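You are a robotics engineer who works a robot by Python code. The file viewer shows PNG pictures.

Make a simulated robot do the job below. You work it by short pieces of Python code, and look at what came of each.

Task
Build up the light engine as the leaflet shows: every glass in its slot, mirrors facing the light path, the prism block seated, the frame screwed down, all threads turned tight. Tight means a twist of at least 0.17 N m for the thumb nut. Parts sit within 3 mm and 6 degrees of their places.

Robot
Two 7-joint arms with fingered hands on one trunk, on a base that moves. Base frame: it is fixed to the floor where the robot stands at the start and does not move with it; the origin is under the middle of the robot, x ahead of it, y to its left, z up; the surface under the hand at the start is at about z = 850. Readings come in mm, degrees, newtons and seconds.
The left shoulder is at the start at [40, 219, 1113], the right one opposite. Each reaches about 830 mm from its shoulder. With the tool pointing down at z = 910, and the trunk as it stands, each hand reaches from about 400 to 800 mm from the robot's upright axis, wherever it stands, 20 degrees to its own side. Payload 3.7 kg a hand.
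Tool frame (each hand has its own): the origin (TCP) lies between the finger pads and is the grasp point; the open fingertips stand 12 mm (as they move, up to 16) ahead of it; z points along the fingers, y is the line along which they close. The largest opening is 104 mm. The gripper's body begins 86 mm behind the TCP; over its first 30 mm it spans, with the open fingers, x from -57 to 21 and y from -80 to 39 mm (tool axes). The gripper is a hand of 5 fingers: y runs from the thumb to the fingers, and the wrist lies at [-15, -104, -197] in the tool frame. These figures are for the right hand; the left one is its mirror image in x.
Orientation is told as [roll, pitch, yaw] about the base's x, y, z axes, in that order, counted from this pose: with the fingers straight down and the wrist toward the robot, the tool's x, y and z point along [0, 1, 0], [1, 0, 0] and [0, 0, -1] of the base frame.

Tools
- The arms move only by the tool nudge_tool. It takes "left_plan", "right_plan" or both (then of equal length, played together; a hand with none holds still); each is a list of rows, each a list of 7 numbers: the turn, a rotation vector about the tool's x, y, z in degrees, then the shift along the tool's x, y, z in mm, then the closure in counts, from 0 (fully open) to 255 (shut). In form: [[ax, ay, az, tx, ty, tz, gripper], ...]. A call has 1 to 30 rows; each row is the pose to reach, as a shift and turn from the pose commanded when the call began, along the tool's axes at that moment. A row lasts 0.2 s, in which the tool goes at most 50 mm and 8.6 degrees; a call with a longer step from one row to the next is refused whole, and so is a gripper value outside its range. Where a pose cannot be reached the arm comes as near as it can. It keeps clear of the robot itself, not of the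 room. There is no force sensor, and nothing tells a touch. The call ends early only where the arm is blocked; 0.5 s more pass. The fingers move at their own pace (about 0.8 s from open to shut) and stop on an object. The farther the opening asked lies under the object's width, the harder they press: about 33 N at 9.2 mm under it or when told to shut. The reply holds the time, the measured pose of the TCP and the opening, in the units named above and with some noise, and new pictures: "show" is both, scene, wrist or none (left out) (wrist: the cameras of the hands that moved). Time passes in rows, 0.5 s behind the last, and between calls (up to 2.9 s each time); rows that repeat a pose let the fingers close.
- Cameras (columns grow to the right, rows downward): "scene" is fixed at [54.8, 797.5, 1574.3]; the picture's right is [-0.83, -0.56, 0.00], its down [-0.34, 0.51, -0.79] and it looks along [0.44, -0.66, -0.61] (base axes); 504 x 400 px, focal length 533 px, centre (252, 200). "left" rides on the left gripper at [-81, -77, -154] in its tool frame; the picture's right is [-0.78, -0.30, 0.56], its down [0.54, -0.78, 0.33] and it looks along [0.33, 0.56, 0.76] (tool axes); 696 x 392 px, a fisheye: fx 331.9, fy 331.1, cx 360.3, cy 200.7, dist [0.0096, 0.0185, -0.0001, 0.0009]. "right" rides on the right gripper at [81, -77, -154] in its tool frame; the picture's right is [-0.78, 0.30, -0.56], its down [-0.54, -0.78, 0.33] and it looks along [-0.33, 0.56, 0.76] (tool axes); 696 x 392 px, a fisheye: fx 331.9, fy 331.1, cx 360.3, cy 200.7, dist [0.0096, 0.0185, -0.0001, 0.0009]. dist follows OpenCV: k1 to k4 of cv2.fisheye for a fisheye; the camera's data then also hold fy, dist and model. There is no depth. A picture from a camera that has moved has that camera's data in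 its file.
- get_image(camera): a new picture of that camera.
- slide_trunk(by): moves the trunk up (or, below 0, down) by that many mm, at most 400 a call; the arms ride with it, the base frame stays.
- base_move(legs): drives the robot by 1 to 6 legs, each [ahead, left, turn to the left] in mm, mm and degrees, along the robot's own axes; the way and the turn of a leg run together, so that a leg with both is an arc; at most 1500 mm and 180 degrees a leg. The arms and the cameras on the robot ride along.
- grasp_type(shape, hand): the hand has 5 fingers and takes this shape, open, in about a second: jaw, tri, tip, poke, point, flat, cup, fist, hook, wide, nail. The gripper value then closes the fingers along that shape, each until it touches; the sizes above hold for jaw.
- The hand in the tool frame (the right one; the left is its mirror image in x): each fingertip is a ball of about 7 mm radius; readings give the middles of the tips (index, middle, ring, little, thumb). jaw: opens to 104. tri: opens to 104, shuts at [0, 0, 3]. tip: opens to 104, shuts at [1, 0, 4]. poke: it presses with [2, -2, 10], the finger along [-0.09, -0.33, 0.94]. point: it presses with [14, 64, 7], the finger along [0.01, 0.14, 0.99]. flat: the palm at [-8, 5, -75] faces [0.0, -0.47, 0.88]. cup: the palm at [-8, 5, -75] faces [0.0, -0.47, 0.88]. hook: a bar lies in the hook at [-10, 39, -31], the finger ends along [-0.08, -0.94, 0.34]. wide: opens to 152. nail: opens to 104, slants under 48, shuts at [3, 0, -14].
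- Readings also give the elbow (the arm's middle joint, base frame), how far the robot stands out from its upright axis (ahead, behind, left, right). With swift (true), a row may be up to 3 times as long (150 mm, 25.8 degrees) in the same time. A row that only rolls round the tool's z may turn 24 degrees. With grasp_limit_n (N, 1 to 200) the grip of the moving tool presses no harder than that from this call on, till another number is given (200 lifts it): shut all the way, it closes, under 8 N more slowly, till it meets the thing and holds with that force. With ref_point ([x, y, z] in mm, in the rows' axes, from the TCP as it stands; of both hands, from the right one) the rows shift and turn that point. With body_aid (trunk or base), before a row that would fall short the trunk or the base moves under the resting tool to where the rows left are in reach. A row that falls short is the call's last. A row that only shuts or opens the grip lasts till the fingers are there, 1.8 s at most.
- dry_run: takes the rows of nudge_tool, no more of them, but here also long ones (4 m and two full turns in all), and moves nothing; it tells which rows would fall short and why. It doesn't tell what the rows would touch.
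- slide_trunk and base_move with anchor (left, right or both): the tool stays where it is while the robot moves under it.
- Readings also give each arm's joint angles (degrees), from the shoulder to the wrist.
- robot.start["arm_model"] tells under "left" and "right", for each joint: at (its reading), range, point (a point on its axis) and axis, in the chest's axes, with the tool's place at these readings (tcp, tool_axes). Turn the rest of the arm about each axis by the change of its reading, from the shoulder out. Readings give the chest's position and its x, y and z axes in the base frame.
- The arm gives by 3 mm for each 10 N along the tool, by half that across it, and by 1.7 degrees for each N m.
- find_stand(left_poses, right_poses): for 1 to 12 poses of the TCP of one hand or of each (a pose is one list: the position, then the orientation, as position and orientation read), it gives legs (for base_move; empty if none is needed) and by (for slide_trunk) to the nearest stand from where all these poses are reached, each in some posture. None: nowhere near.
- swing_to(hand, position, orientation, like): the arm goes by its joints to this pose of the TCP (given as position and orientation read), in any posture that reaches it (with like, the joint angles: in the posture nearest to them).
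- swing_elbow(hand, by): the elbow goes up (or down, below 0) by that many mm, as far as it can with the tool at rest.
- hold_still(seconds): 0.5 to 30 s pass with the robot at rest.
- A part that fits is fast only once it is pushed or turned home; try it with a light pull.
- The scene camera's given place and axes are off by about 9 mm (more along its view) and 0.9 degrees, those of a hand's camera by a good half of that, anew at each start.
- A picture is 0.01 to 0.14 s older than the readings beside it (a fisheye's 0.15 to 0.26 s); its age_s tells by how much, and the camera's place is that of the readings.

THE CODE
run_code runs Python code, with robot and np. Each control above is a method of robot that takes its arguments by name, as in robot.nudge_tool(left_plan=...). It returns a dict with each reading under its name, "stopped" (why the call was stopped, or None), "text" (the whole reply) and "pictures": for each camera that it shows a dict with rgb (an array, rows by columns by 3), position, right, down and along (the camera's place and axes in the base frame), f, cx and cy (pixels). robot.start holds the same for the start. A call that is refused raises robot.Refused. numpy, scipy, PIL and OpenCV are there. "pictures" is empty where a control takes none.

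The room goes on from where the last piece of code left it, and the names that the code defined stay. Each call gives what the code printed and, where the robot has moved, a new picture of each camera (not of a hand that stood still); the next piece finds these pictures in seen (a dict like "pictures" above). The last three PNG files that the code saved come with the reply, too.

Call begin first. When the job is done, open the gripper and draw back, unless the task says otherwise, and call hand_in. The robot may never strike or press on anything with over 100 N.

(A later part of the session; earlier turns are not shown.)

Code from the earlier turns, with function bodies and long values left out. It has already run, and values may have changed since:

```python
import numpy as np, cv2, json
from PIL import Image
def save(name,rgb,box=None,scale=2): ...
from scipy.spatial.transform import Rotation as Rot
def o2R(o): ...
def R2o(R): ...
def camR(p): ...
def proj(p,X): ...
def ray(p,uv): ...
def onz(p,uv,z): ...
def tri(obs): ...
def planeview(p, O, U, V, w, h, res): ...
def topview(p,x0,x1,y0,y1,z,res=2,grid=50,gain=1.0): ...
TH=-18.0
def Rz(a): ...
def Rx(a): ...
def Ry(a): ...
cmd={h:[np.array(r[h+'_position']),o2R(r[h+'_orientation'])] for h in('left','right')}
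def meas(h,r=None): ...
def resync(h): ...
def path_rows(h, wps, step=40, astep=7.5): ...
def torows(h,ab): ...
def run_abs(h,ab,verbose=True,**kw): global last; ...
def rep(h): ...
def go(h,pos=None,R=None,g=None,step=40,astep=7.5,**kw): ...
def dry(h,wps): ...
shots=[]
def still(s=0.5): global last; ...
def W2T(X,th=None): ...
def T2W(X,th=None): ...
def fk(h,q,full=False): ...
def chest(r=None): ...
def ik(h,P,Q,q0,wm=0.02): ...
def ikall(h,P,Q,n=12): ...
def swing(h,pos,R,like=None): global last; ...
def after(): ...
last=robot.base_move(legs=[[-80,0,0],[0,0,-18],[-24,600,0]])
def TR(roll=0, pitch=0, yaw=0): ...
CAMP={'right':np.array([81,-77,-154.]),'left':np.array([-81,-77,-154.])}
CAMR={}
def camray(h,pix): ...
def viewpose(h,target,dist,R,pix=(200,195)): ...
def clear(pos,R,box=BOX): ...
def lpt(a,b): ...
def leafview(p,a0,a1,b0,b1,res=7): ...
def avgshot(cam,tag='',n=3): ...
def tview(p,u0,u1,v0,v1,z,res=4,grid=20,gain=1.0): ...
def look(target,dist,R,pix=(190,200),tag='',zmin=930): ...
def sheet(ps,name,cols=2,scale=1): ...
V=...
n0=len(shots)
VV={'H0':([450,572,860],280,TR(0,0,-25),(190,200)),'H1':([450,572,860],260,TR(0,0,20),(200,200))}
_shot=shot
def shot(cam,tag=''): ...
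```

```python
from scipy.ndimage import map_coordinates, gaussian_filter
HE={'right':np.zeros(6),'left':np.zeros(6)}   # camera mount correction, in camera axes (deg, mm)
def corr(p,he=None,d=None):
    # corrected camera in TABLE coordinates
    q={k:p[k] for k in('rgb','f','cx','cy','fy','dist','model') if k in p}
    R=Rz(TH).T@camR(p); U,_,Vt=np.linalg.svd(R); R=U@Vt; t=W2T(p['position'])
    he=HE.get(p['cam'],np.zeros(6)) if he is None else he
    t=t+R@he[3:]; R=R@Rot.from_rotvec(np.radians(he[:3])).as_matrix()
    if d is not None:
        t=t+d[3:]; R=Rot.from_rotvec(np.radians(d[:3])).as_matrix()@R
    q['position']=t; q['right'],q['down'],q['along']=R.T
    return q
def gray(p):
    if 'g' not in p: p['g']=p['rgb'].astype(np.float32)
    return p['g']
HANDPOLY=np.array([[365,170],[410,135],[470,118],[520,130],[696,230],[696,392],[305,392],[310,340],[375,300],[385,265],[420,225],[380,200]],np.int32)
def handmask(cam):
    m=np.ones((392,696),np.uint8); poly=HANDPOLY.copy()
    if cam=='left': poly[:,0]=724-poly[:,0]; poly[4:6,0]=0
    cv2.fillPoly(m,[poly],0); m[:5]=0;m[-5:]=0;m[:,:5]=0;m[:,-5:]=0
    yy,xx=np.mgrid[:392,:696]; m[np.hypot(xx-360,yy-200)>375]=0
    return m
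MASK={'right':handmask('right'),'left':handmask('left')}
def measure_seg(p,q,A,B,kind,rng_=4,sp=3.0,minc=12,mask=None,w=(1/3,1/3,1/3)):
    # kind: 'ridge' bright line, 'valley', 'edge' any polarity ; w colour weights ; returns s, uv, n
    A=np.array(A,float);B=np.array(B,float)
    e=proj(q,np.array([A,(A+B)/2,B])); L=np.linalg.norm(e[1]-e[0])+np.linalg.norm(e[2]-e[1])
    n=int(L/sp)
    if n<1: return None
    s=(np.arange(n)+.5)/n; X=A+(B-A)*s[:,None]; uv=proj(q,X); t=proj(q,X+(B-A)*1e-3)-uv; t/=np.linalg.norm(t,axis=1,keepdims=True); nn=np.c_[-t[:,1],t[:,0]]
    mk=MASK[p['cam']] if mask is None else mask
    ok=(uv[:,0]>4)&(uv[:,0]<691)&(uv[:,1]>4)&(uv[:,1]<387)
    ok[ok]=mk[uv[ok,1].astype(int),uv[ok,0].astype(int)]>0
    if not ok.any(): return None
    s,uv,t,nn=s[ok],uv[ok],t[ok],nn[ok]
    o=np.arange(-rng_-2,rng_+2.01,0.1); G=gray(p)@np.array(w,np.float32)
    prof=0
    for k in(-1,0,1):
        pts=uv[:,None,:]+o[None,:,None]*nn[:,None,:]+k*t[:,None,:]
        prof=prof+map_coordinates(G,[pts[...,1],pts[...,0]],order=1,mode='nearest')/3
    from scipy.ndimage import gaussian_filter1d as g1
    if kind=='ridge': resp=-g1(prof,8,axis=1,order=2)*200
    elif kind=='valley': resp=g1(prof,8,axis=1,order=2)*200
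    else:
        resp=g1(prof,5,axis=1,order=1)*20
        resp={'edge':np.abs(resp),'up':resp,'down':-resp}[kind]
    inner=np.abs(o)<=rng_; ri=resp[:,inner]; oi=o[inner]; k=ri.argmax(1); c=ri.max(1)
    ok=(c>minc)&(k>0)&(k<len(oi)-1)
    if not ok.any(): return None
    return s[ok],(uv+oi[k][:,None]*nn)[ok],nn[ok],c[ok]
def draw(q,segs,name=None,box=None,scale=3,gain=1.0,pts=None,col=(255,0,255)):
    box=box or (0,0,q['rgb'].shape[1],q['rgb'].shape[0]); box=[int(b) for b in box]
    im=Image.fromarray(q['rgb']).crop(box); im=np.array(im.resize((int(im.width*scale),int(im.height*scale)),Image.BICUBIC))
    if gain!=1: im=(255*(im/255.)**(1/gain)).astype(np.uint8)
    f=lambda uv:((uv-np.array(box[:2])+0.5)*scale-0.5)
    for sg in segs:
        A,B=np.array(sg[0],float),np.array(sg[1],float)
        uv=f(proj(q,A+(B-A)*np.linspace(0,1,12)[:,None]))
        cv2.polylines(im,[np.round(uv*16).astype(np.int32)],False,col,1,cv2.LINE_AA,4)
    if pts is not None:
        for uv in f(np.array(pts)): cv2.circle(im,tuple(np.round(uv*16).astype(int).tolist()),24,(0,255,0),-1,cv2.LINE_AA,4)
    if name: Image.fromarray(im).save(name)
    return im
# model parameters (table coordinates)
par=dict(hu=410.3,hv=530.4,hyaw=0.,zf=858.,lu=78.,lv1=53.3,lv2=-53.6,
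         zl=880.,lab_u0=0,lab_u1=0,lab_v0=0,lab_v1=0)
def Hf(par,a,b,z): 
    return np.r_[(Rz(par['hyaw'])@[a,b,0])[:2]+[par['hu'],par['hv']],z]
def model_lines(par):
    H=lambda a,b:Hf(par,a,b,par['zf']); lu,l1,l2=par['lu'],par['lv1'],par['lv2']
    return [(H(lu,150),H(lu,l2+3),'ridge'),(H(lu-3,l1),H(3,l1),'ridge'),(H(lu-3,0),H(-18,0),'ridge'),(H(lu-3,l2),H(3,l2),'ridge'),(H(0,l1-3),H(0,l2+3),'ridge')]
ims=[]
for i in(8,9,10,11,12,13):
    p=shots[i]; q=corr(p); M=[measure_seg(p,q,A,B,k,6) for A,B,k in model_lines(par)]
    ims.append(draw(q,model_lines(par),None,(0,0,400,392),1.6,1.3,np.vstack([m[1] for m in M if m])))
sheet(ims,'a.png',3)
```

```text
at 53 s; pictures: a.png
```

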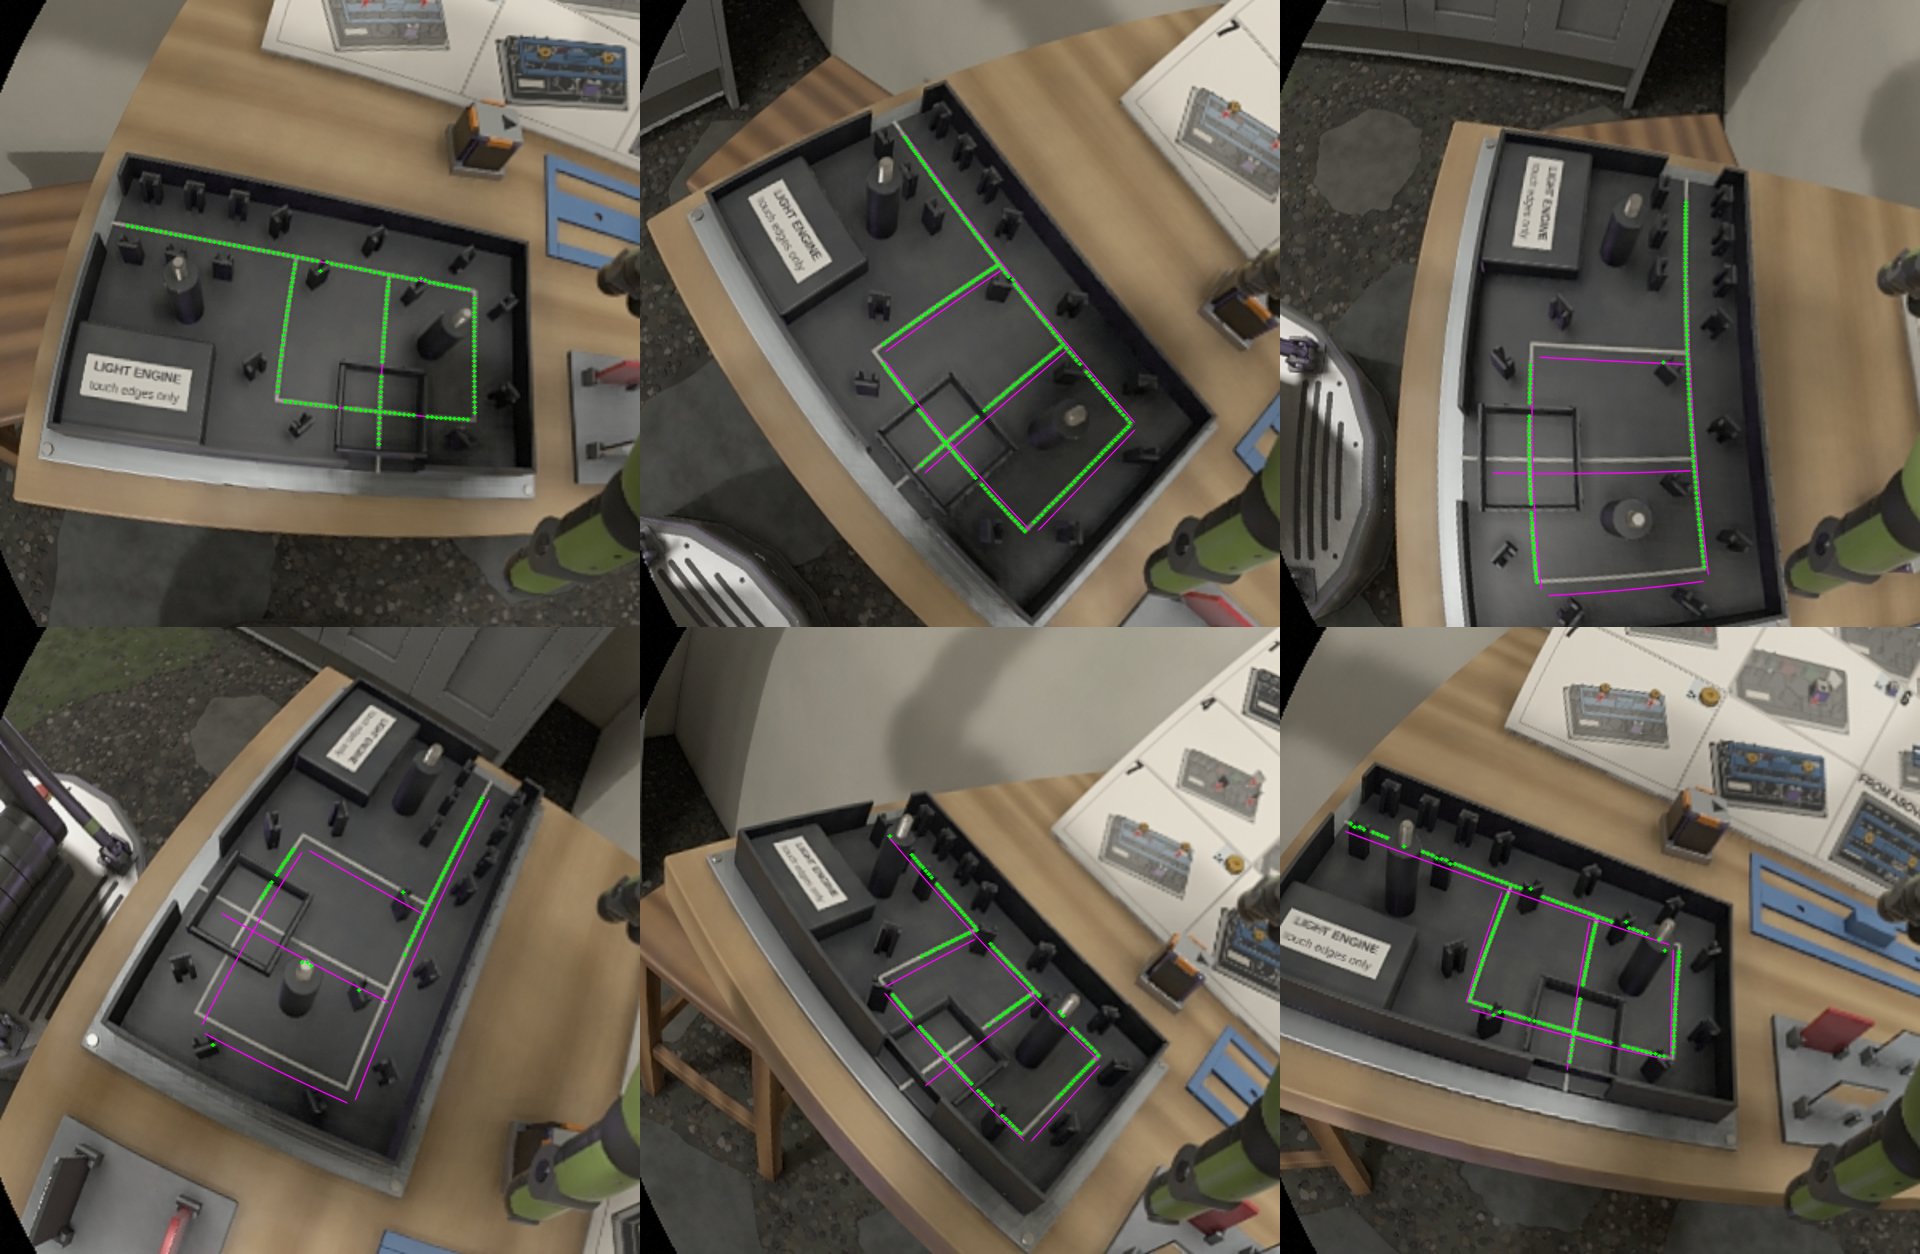

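```python
def collect(ids,model,par,D,rng_=4,minc=12):
    obs=[]
    for i in ids:
        p=shots[i]; q=corr(p,None,D.get(i))
        for j,sg in enumerate(model(par)):
            opt=dict(sg[3]) if len(sg)>3 else {}
            vis=opt.pop('vis',None)
            if vis is not None and np.dot(q['position']-(np.array(sg[0])+np.array(sg[1]))/2,vis)<=0: continue
            if 'only' in opt:
                if i not in opt.pop('only'): continue
            opt.setdefault('minc',minc)
            m=measure_seg(p,q,sg[0],sg[1],sg[2],rng_,**opt)
            if m: obs.append((i,j)+m)
    return obs
def seg_res(q,sg,o):
    A,B=np.array(sg[0],float),np.array(sg[1],float)
    X=A+(B-A)*o[2][:,None]; uv=proj(q,X); t=proj(q,X+(B-A)*1e-3)-uv; t/=np.linalg.norm(t,axis=1,keepdims=True)
    d=uv-o[3]; return -d[:,0]*t[:,1]+d[:,1]*t[:,0]
def bundle(ids,model,par,free,D,obs,fit_he=('right',),fit_d=False,sig=(0.1,0.5),fs=0.5,pts=None,verbose=True,prior={}):
    x0=[par[k] for k in free]; nf=len(free)
    for h in fit_he: x0+=list(HE[h])
    nh=len(x0)
    if fit_d:
        for i in ids: x0+=list(D.get(i,np.zeros(6)))
    x0=np.array(x0,float); by={i:[o for o in obs if o[0]==i] for i in ids}
    def unpack(x):
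        pp=dict(par); pp.update(zip(free,x[:nf])); he=dict(HE)
        for k,h in enumerate(fit_he): he[h]=x[nf+6*k:nf+6*k+6]
        dd={i:x[nh+6*k:nh+6*k+6] for k,i in enumerate(ids)} if fit_d else D
        return pp,he,dd
    def rs(i,M,pp,he,dd):
        q=corr(shots[i],he.get(shots[i]['cam']),dd.get(i))
        r=[seg_res(q,M[o[1]],o) for o in by[i]]
        if pts:
            for (ii,fn,uv) in pts:
                if ii==i: r.append((proj(q,fn(pp))-uv).ravel()*1.5)
        return np.concatenate(r) if r else np.zeros(0)
    def allr(x):
        pp,he,dd=unpack(x); M=model(pp); return [rs(i,M,pp,he,dd) for i in ids]
    W0=np.zeros(len(x0)); xp=np.zeros(len(x0)); W0[:nf]=1e-3; xp[:nf]=x0[:nf]
    for k,(m_,s_) in prior.items():
        if k in free: W0[free.index(k)]=1/s_; xp[free.index(k)]=m_
    for k,h in enumerate(fit_he): W0[nf+6*k:nf+6*k+6]=[1/.5]*3+[1/5.]*3
    if fit_d: W0[nh:]=np.tile([1/sig[0]]*3+[1/sig[1]]*3,len(ids))
    x=x0.copy()
    for it in range(6):
        R=allr(x); r=np.concatenate(R); off=np.r_[0,np.cumsum([len(a) for a in R])]
        J=np.zeros((len(r),len(x)))
        for k in range(nh):
            xx=x.copy(); xx[k]+=1e-3; J[:,k]=(np.concatenate(allr(xx))-r)/1e-3
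        if fit_d:
            for c in range(6):
                xx=x.copy(); xx[nh+c::6]+=1e-3; dr=(np.concatenate(allr(xx))-r)/1e-3
                for k in range(len(ids)): J[off[k]:off[k+1],nh+6*k+c]=dr[off[k]:off[k+1]]
        dx=np.zeros(len(x))
        for sub in range(10):
            rr=r+J@dx; f_=fs*(max(1,8/(sub+1)) if it==0 else 1); w=1/(1+(rr/f_)**2)/0.5**2
            H=J.T@(J*w[:,None])+np.diag(W0**2); dx=-np.linalg.solve(H,J.T@(w*r)+W0**2*(x-xp))
        x=x+dx
        if np.abs(dx).max()<0.01: break
    pp,he,dd=unpack(x); par.update(pp); HE.update(he); D.update(dd); sd=np.sqrt(np.diag(np.linalg.inv(H)))
    R=allr(x)
    if verbose:
        print('med|r|',{i:(round(float(np.median(np.abs(a))),2),len(a)) for i,a in zip(ids,R) if len(a)})
        print({k:(round(float(par[k]),2),round(float(sd[n]),2)) for n,k in enumerate(free)})
        for k,h in enumerate(fit_he): print('HE',h,HE[h].round(2),sd[nf+6*k:nf+6*k+6].round(2))
        if fit_d:
            for i in ids: print(' D',i,D[i].round(2))
    return sd
D={}; ids=[8,9,10,11,12,13]; free=['hu','hv','hyaw','zf','lu','lv1','lv2']
for rg in(14,5,3):
    obs=collect(ids,model_lines,par,D,rg,25); bundle(ids,model_lines,par,free,D,obs,fs=2 if rg>5 else .5)
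bundle(ids,model_lines,par,free,D,obs,fit_d=True)
```

```text
med|r| {8: (0.29, 188), 9: (1.32, 209), 10: (0.63, 221), 11: (0.16, 195), 12: (0.58, 144), 13: (1.16, 156)}
{'hu': (404.39, 0.06), 'hv': (533.03, 0.06), 'hyaw': (-1.55, 0.05), 'zf': (865.28, 0.16), 'lu': (78.79, 0.08), 'lv1': (53.79, 0.06), 'lv2': (-53.95, 0.06)}
HE right [ -1.21   0.22   0.68   3.22  -2.72 -11.17] [0.06 0.06 0.05 0.28 0.31 0.28]
med|r| {8: (0.12, 187), 9: (1.77, 208), 10: (0.11, 218), 11: (0.05, 196), 12: (0.43, 142), 13: (1.1, 158)}
{'hu': (404.89, 0.06), 'hv': (533.4, 0.06), 'hyaw': (-1.97, 0.06), 'zf': (866.61, 0.22), 'lu': (78.22, 0.09), 'lv1': (53.54, 0.07), 'lv2': (-53.51, 0.07)}
HE right [ -1.01   0.15   1.42   3.57  -0.5  -10.3 ] [0.07 0.08 0.06 0.35 0.36 0.32]
med|r| {8: (0.1, 188), 9: (1.78, 207), 10: (0.1, 219), 11: (0.08, 197), 12: (0.29, 130), 13: (1.07, 148)}
{'hu': (404.9, 0.06), 'hv': (533.42, 0.07), 'hyaw': (-1.99, 0.06), 'zf': (866.74, 0.23), 'lu': (78.2, 0.09), 'lv1': (53.54, 0.07), 'lv2': (-53.49, 0.07)}
HE right [ -1.     0.13   1.45   3.71  -0.42 -10.33] [0.07 0.08 0.06 0.35 0.36 0.32]
med|r| {8: (0.09, 188), 9: (0.05, 207), 10: (0.07, 219), 11: (0.05, 197), 12: (0.08, 130), 13: (0.26, 148)}
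{'hu': (406.01, 0.51), 'hv': (531.98, 0.52), 'hyaw': (0.02, 0.29), 'zf': (862.79, 1.43), 'lu': (77.61, 0.68), 'lv1': (53.1, 0.47), 'lv2': (-53.14, 0.46)}
HE right [ 0.02 -0.75 -0.29  4.29  1.63 -3.95] [0.19 0.16 0.21 1.44 0.92 2.26]
 D 8 [ 0.01 -0.   -0.25 -0.07 -0.11 -0.02]
 D 9 [-0.01 -0.11 -0.09  0.75  0.09  0.13]
 D 10 [-0.01  0.15 -0.15 -0.94 -0.2  -0.52]
 D 11 [ 0.02 -0.06 -0.13  0.23  0.05 -0.02]
 D 12 [-0.11  0.03  0.01  0.56 -0.43  0.02]
 D 13 [-0.13  0.05  0.57 -0.53  0.6   0.4 ]
at 53 s; pictures: none, as the robot has not moved
```

```python
def qview(q,u0,u1,v0,v1,z,res=4,grid=20,gain=1.0):
    im=planeview(q,[u1,v1,z],[0,-1,0],[-1,0,0],v1-v0,u1-u0,res)
    if gain!=1: im=(255*(im/255.)**(1/gain)).astype(np.uint8)
    im=np.ascontiguousarray(im)
    if grid:
        for x in np.arange(np.ceil(u0/grid)*grid,u1,grid):
            r=int(round((u1-x)*res)); cv2.line(im,(0,r),(12,r),(255,255,0),1); cv2.putText(im,str(int(x)),(14,r+4),0,0.45,(255,255,0),1)
            for y in np.arange(np.ceil(v0/grid)*grid,v1,grid):
                cv2.drawMarker(im,(int(round((v1-y)*res)),r),(0,255,255),0,3,1)
        for y in np.arange(np.ceil(v0/grid)*grid,v1,grid):
            c=int(round((v1-y)*res)); cv2.line(im,(c,0),(c,12),(255,255,0),1); cv2.putText(im,str(int(y)),(c-12,26),0,0.45,(255,255,0),1)
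    return im
Q=lambda i:corr(shots[i],None,D.get(i))
Image.fromarray(qview(Q(9),330,640,410,730,859,4.5,20,1.4)).save('a.png')
Image.fromarray(qview(Q(14),330,640,150,470,859,4.5,20,1.2)).save('b.png')
Image.fromarray(qview(Q(11),330,640,410,730,859,4.5,20,1.4)).save('c.png')
```

```text
at 53 s; pictures: a.png, b.png, c.png
```

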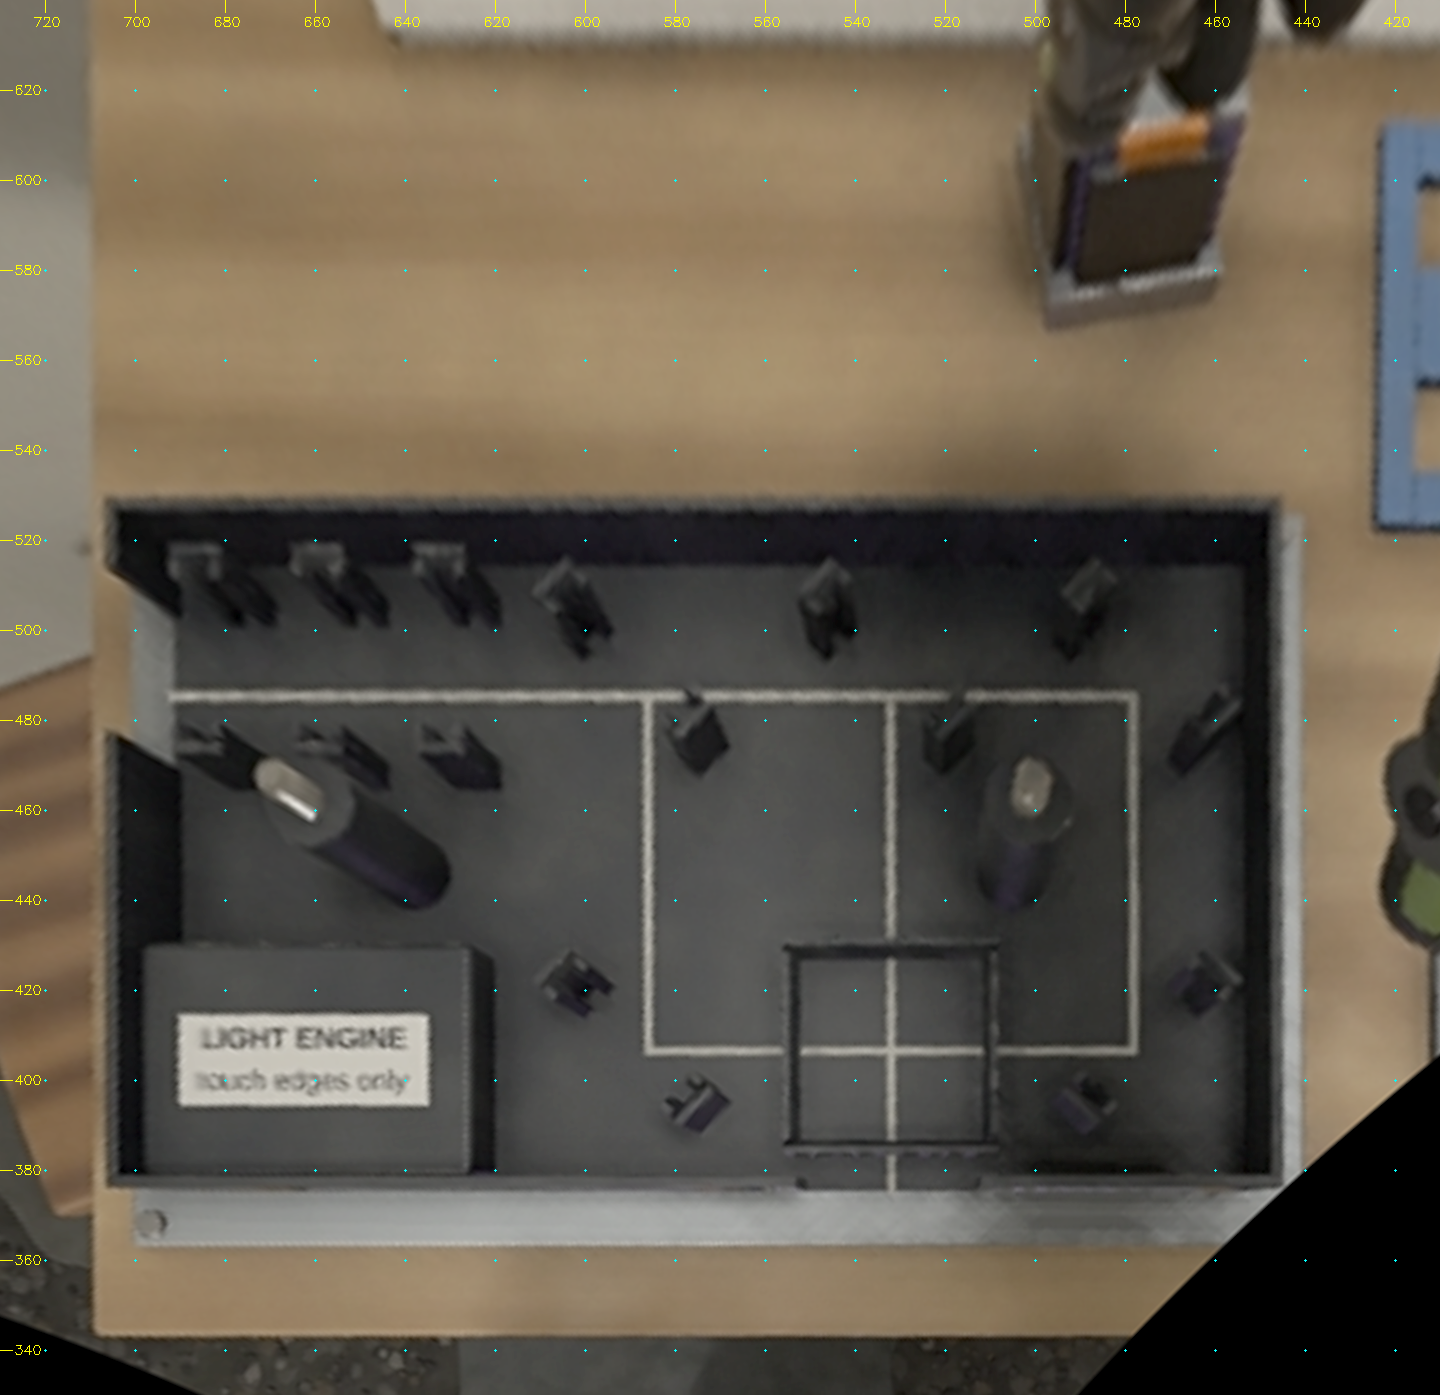

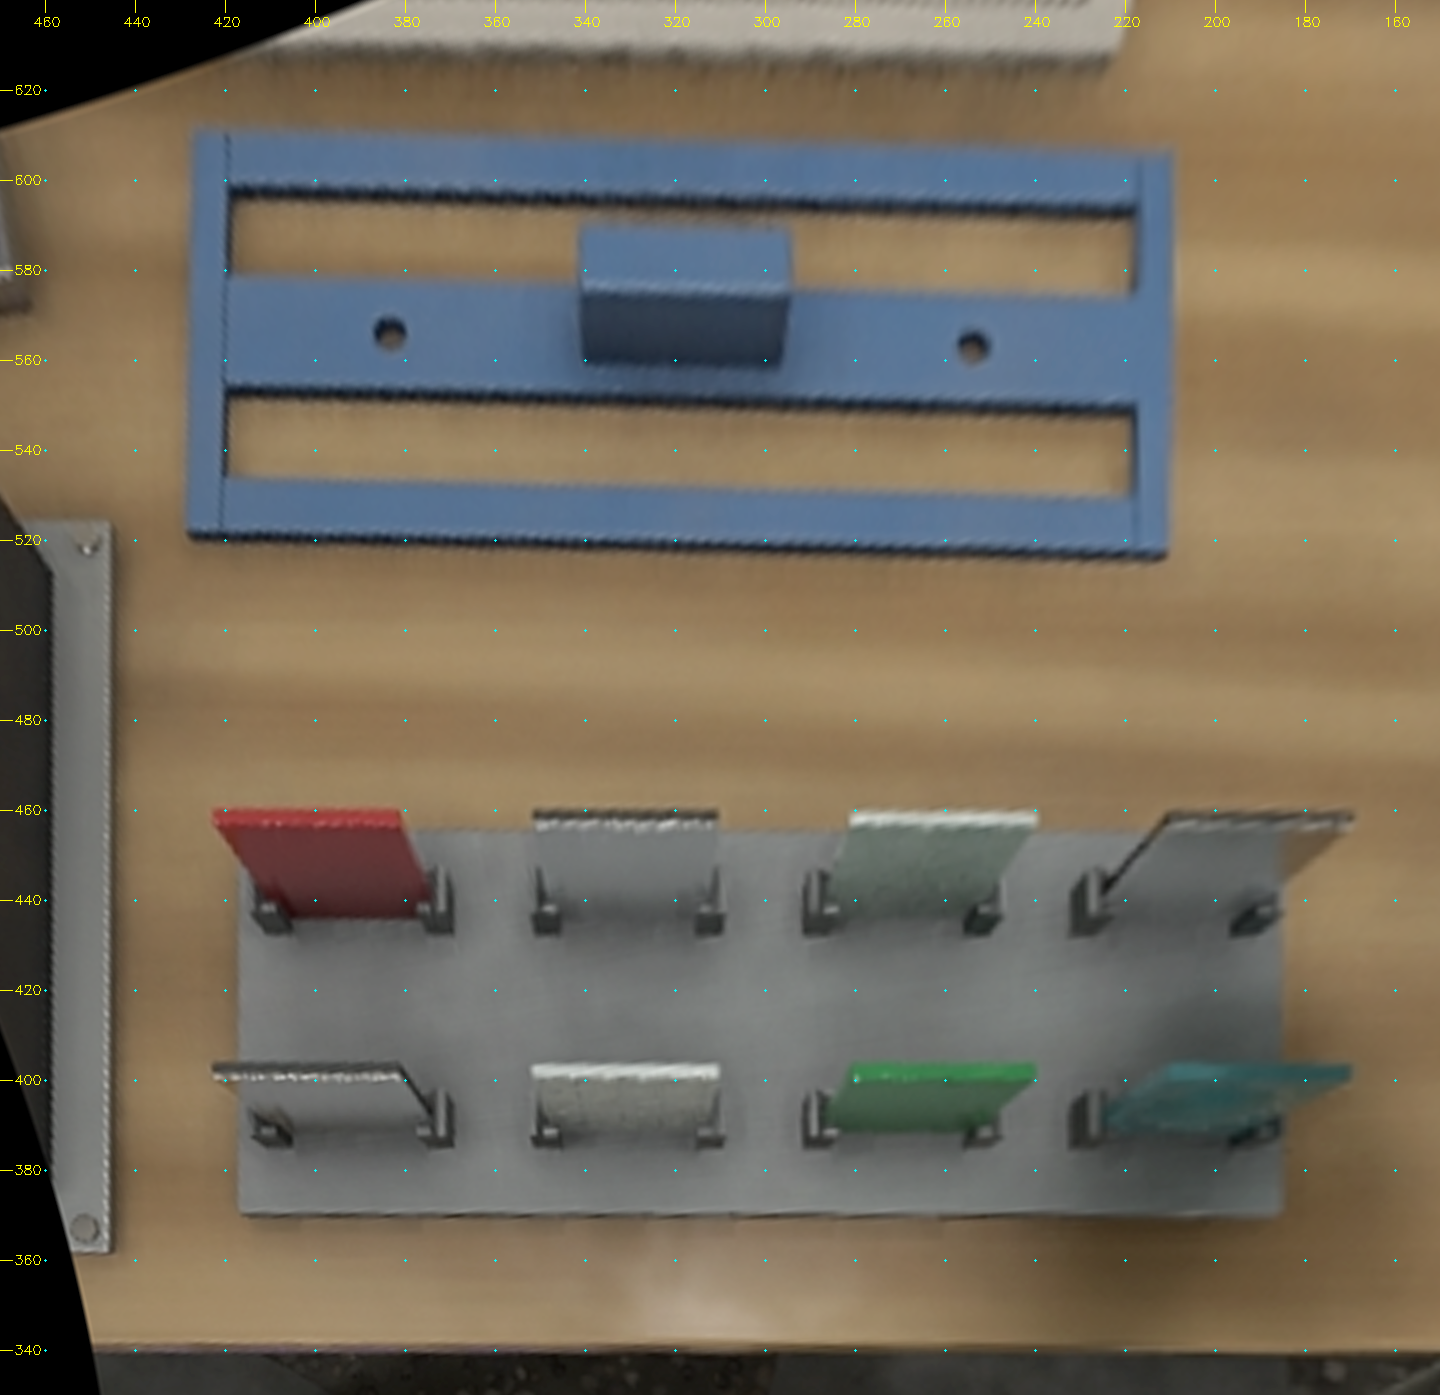

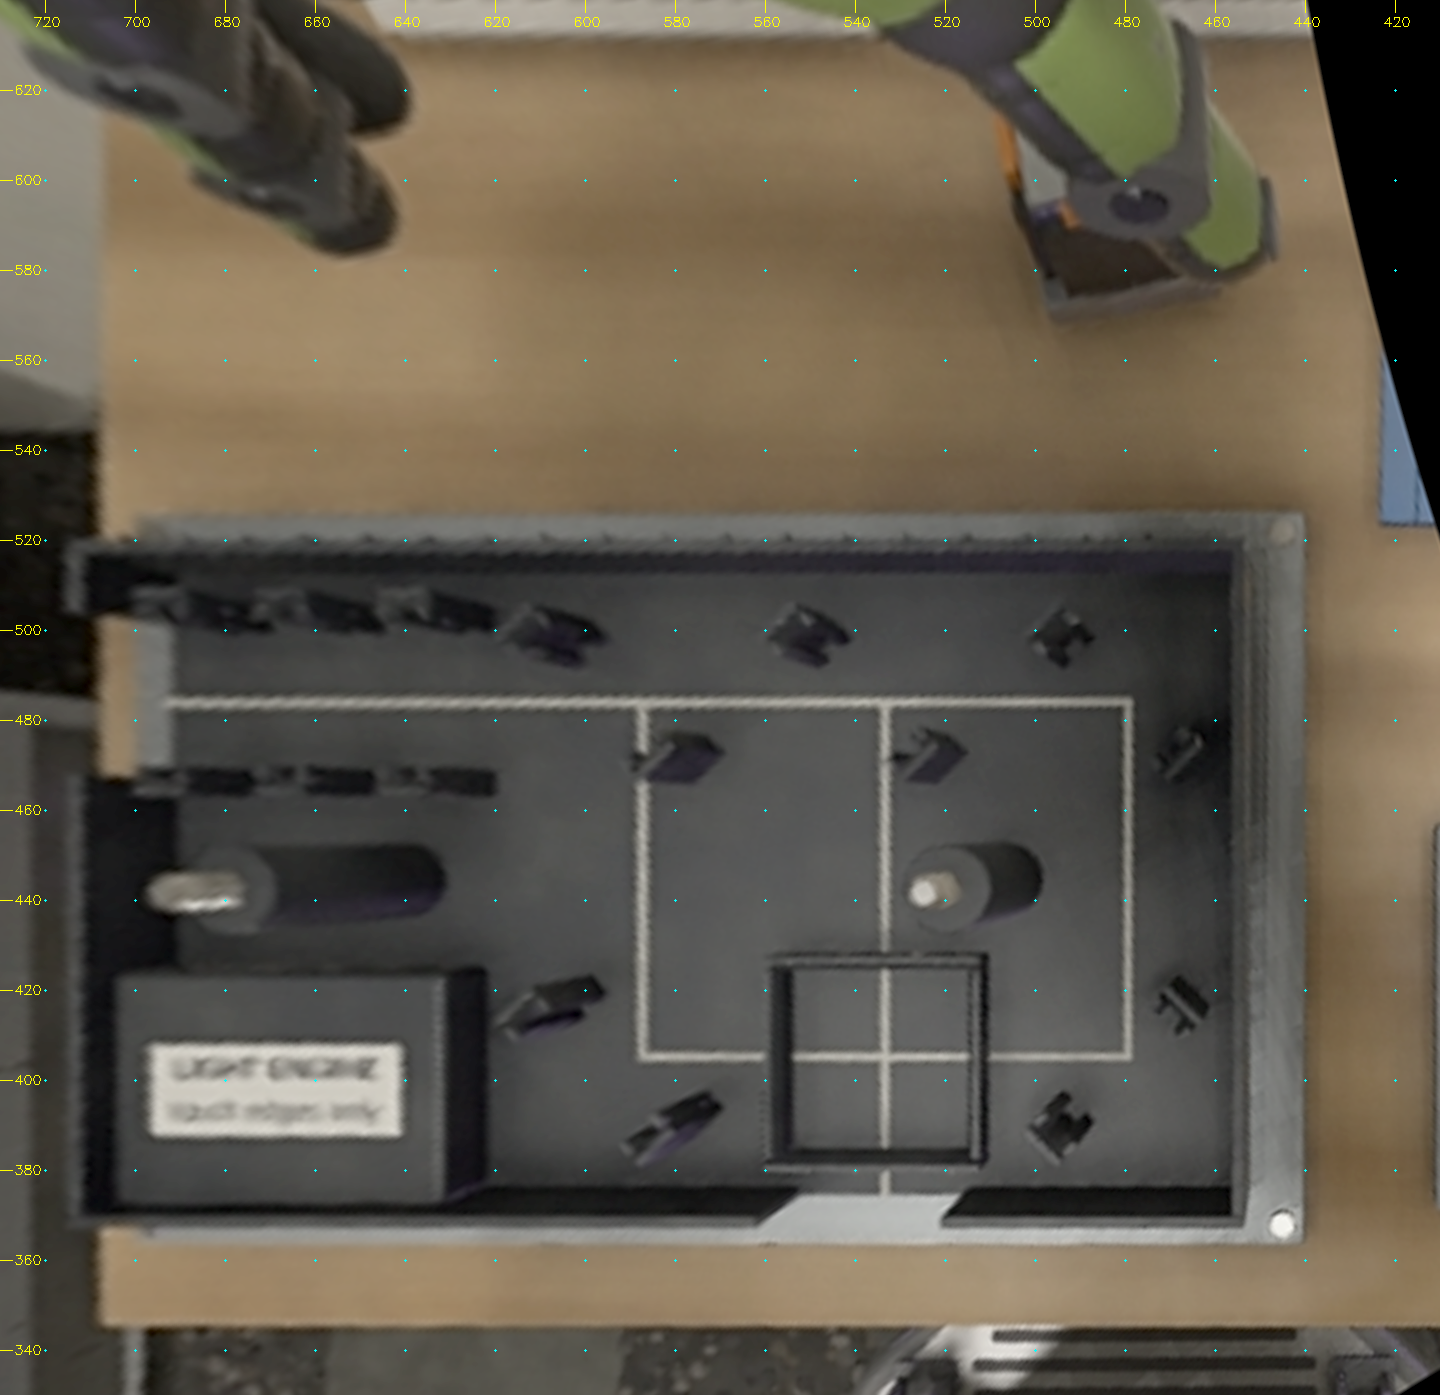

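```python
par.update(zt=856.,tu=343.,tv=708.,tyaw=0.,zp=860.,pu0=-42.5,pu1=119.5,pv0=-90.,pv1=168.,
  zl=876.,lab_u0=-11.,lab_u1=8.,lab_v0=97.,lab_v1=150.,
  zw=886.,wu0=-30.,wu1=109.,wv0=-79.,wv1=158.,
  ru=413.,rv=301.,ryaw=0.,zr=859.,rhu=42.5,rhv=115.,
  fu=564.,fv=319.,fyaw=-1.2,zfr=860.,fhu=44.5,fhv=108.5,fiu=32.,fbu=12.,
  zg=895.,gu=24.,gv=60.,gv0=0.,gu0=0.,
  Lu=631.,Lv=640.,Lz=857.,Lyaw=0.,Ltilt=26.3,La1=10.,La2=143.,La3=275.,La4=408.,Lb1=9.,Lb2=94.,Lb3=180.,Lb4=266.,Lw=420.)
def frame2(u,v,yaw):
    R=Rz(yaw); return (lambda a,b,z: np.r_[(R@[a,b,0])[:2]+[u,v],z]),R
def rect(F,R,u0,u1,v0,v1,z,kind,opt,vis=True,inset=2):
    c=[(u1,v1),(u1,v0),(u0,v0),(u0,v1)]; inw=[(-1,0,0),(0,1,0),(1,0,0),(0,-1,0)]; out=[]
    for k in range(4):
        A=F(*c[k],z);B=F(*c[(k+1)%4],z); d=(B-A)/np.linalg.norm(B-A); o=dict(opt)
        if vis: o['vis']=R@np.array(inw[k],float)
        out.append((A+inset*d,B-inset*d,kind,o))
    return out
RB=dict(w=(1,0,-1),minc=10)
def leaf_pt(p,a,b):
    t=np.radians(p['Ltilt']); return Rz(p['Lyaw'])@np.array([b*np.sin(t),-a,b*np.cos(t)])+[p['Lu'],p['Lv'],p['Lz']]
USE=dict(frame=True,lens=True,label=True)
def model(p):
    F,R=frame2(p['hu'],p['hv'],p['hyaw']); M=[s+(dict(minc=22),) for s in model_lines(p)]
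    M+=rect(F,R,p['pu0'],p['pu1'],p['pv0'],p['pv1'],p['zp'],'down',RB)[2:3]
    M+=rect(F,R,p['lab_u0'],p['lab_u1'],p['lab_v0'],p['lab_v1'],p['zl'],'up',dict(minc=40),False)
    w=rect(F,R,p['wu0'],p['wu1'],p['wv0'],p['wv1'],p['zw'],'down',dict(minc=25)); M+=w[:2]
    T,RT=frame2(p['tu'],p['tv'],p['tyaw'])
    M+=[(T(0,-600,p['zt']),T(0,-5,p['zt']),'up',dict(vis=[1,0,0],**RB)),(T(5,0,p['zt']),T(330,0,p['zt']),'up',dict(vis=[0,-1,0],**RB))]
    F,R=frame2(p['ru'],p['rv'],p['ryaw'])
    M+=rect(F,R,-p['rhu'],p['rhu'],-p['rhv'],p['rhv'],p['zr'],'down',RB)
    if USE['lens']:
        for a,b in((-1,.5),(1,-.5)): M.append((F(p['gu0']+a*p['gu'],p['gv0']+b*p['gv']+15,p['zg']),F(p['gu0']+a*p['gu'],p['gv0']+b*p['gv']-15,p['zg']),'ridge',dict(minc=15)))
    if USE['frame']:
        F,R=frame2(p['fu'],p['fv'],p['fyaw'])
        M+=rect(F,R,-p['fhu'],p['fhu'],-p['fhv'],p['fhv'],p['zfr'],'down',dict(w=(1,0,-1),minc=25))
        z=p['zfr']; o=dict(w=(1,0,-1),minc=25)
        M+=[(F(-p['fiu'],95,z),F(-p['fiu'],-95,z),'down',dict(vis=[-1,0,0],**o)),(F(p['fbu'],95,z),F(p['fbu'],30,z),'down',dict(vis=[-1,0,0],**o)),(F(p['fbu'],-30,z),F(p['fbu'],-95,z),'down',dict(vis=[-1,0,0],**o))]
    return M
ids=[2,8,9,10,11,12,13,14,15,16]
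ims=[draw(Q(i),model(par),None,(0,0,520,392),1.25,1.2) for i in ids[:9]]
sheet(ims,'a.png',3)
```

```text
at 53 s; pictures: a.png
```

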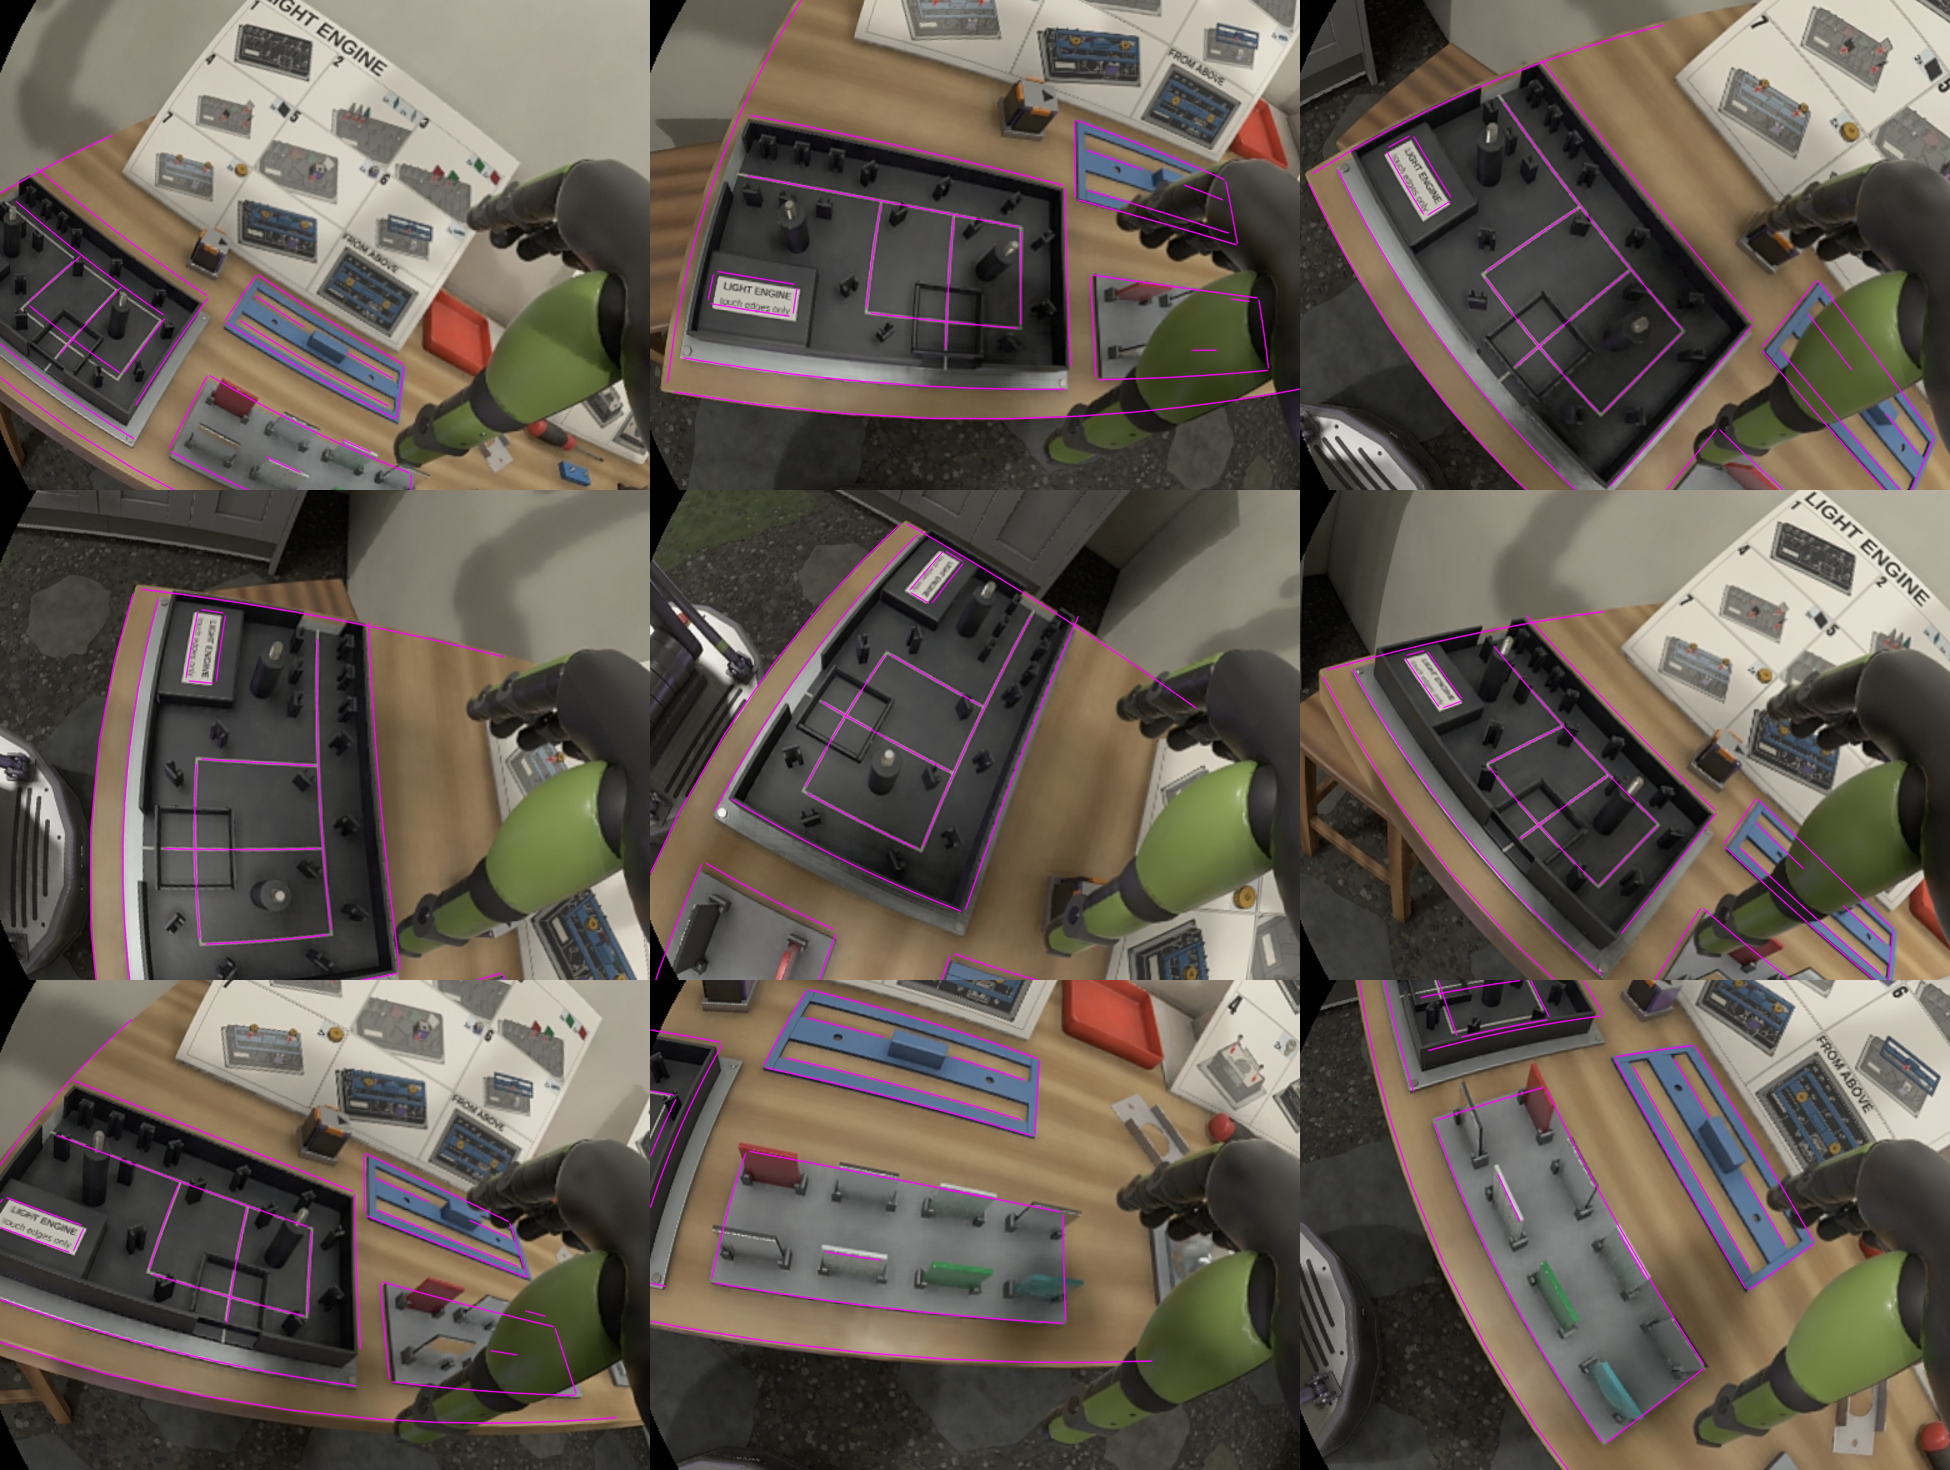

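```python
par.update(gu0=1.5,lab_u0=-12.,lab_u1=7.,lab_v0=97.,lab_v1=150.)
free=['hu','hv','hyaw','zf','lu','lv1','lv2','zt','tu','tv','tyaw','zp','pu0','zl','lab_u0','lab_u1','lab_v0','lab_v1','zw','wu1','wv0','ru','rv','ryaw','zr','rhu','rhv','fu','fv','fyaw','zfr','fhu','fhv','fiu','fbu','zg','gu','gu0']
pri={k:(par[k],5) for k in free}
for rg,fs in((8,2),(5,1),(3,.5),(2.5,.4)):
    obs=collect(ids,model,par,D,rg); sd=bundle(ids,model,par,free,D,obs,fit_d=True,sig=(0.25,1.0),fs=fs,verbose=rg<3,prior=pri)
ims=[draw(Q(i),model(par),None,(0,0,520,392),1.25,1.2,np.vstack([o[3] for o in obs if o[0]==i])) for i in ids[1:]]
sheet(ims,'a.png',3)
```

```text
med|r| {2: (0.08, 422), 8: (0.11, 557), 9: (0.09, 633), 10: (0.1, 568), 11: (0.09, 542), 12: (0.1, 355), 13: (0.1, 471), 14: (0.09, 358), 15: (0.09, 391), 16: (0.09, 655)}
{'hu': (406.64, 0.53), 'hv': (532.75, 0.56), 'hyaw': (-0.59, 0.14), 'zf': (860.25, 1.22), 'lu': (76.09, 0.21), 'lv1': (52.07, 0.15), 'lv2': (-52.09, 0.15), 'zt': (850.63, 1.24), 'tu': (346.39, 0.81), 'tv': (711.63, 0.91), 'tyaw': (-0.61, 0.14), 'zp': (855.51, 1.24), 'pu0': (-41.95, 0.13), 'zl': (874.24, 1.22), 'lab_u0': (-13.09, 0.07), 'lab_u1': (5.2, 0.07), 'lab_v0': (93.02, 0.27), 'lab_v1': (143.27, 0.42), 'zw': (880.87, 1.22), 'wu1': (103.29, 0.3), 'wv0': (-77.67, 0.22), 'ru': (412.34, 0.66), 'rv': (300.11, 0.69), 'ryaw': (-0.57, 0.14), 'zr': (857.33, 1.22), 'rhu': (42.03, 0.13), 'rhv': (114.33, 0.33), 'fu': (562.82, 2.57), 'fv': (316.03, 0.75), 'fyaw': (-1.45, 0.15), 'zfr': (855.85, 1.25), 'fhu': (43.85, 2.52), 'fhv': (108.18, 0.32), 'fiu': (32.4, 2.51), 'fbu': (11.95, 2.51), 'zg': (898.13, 1.22), 'gu': (23.12, 0.08), 'gu0': (0.03, 0.08)}
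HE right [-0.3  -0.5   0.14 -0.12  2.52  1.96] [0.11 0.1  0.12 0.86 0.72 1.12]
 D 2 [ 0.03 -0.04 -0.28  2.1   0.87 -0.36]
 D 8 [ 0.02 -0.19 -0.35 -0.06  0.06 -0.86]
 D 9 [-0.11 -0.03 -0.15  1.33  0.74  0.1 ]
 D 10 [-0.04  0.02 -0.14 -1.23 -0.45 -0.81]
 D 11 [-0.    0.02 -0.14 -0.1   0.77 -0.27]
 D 12 [-0.27  0.23  0.08  1.01  0.09 -0.25]
 D 13 [ 0.14  0.08  1.3  -2.01 -1.36  0.98]
 D 14 [-0.33 -0.02  0.03 -0.71  1.05  1.12]
 D 15 [-0.03  0.01 -0.18 -0.28 -0.98  0.42]
 D 16 [ 0.04  0.09 -0.17 -0.15 -0.82  0.81]
at 53 s; pictures: a.png
```

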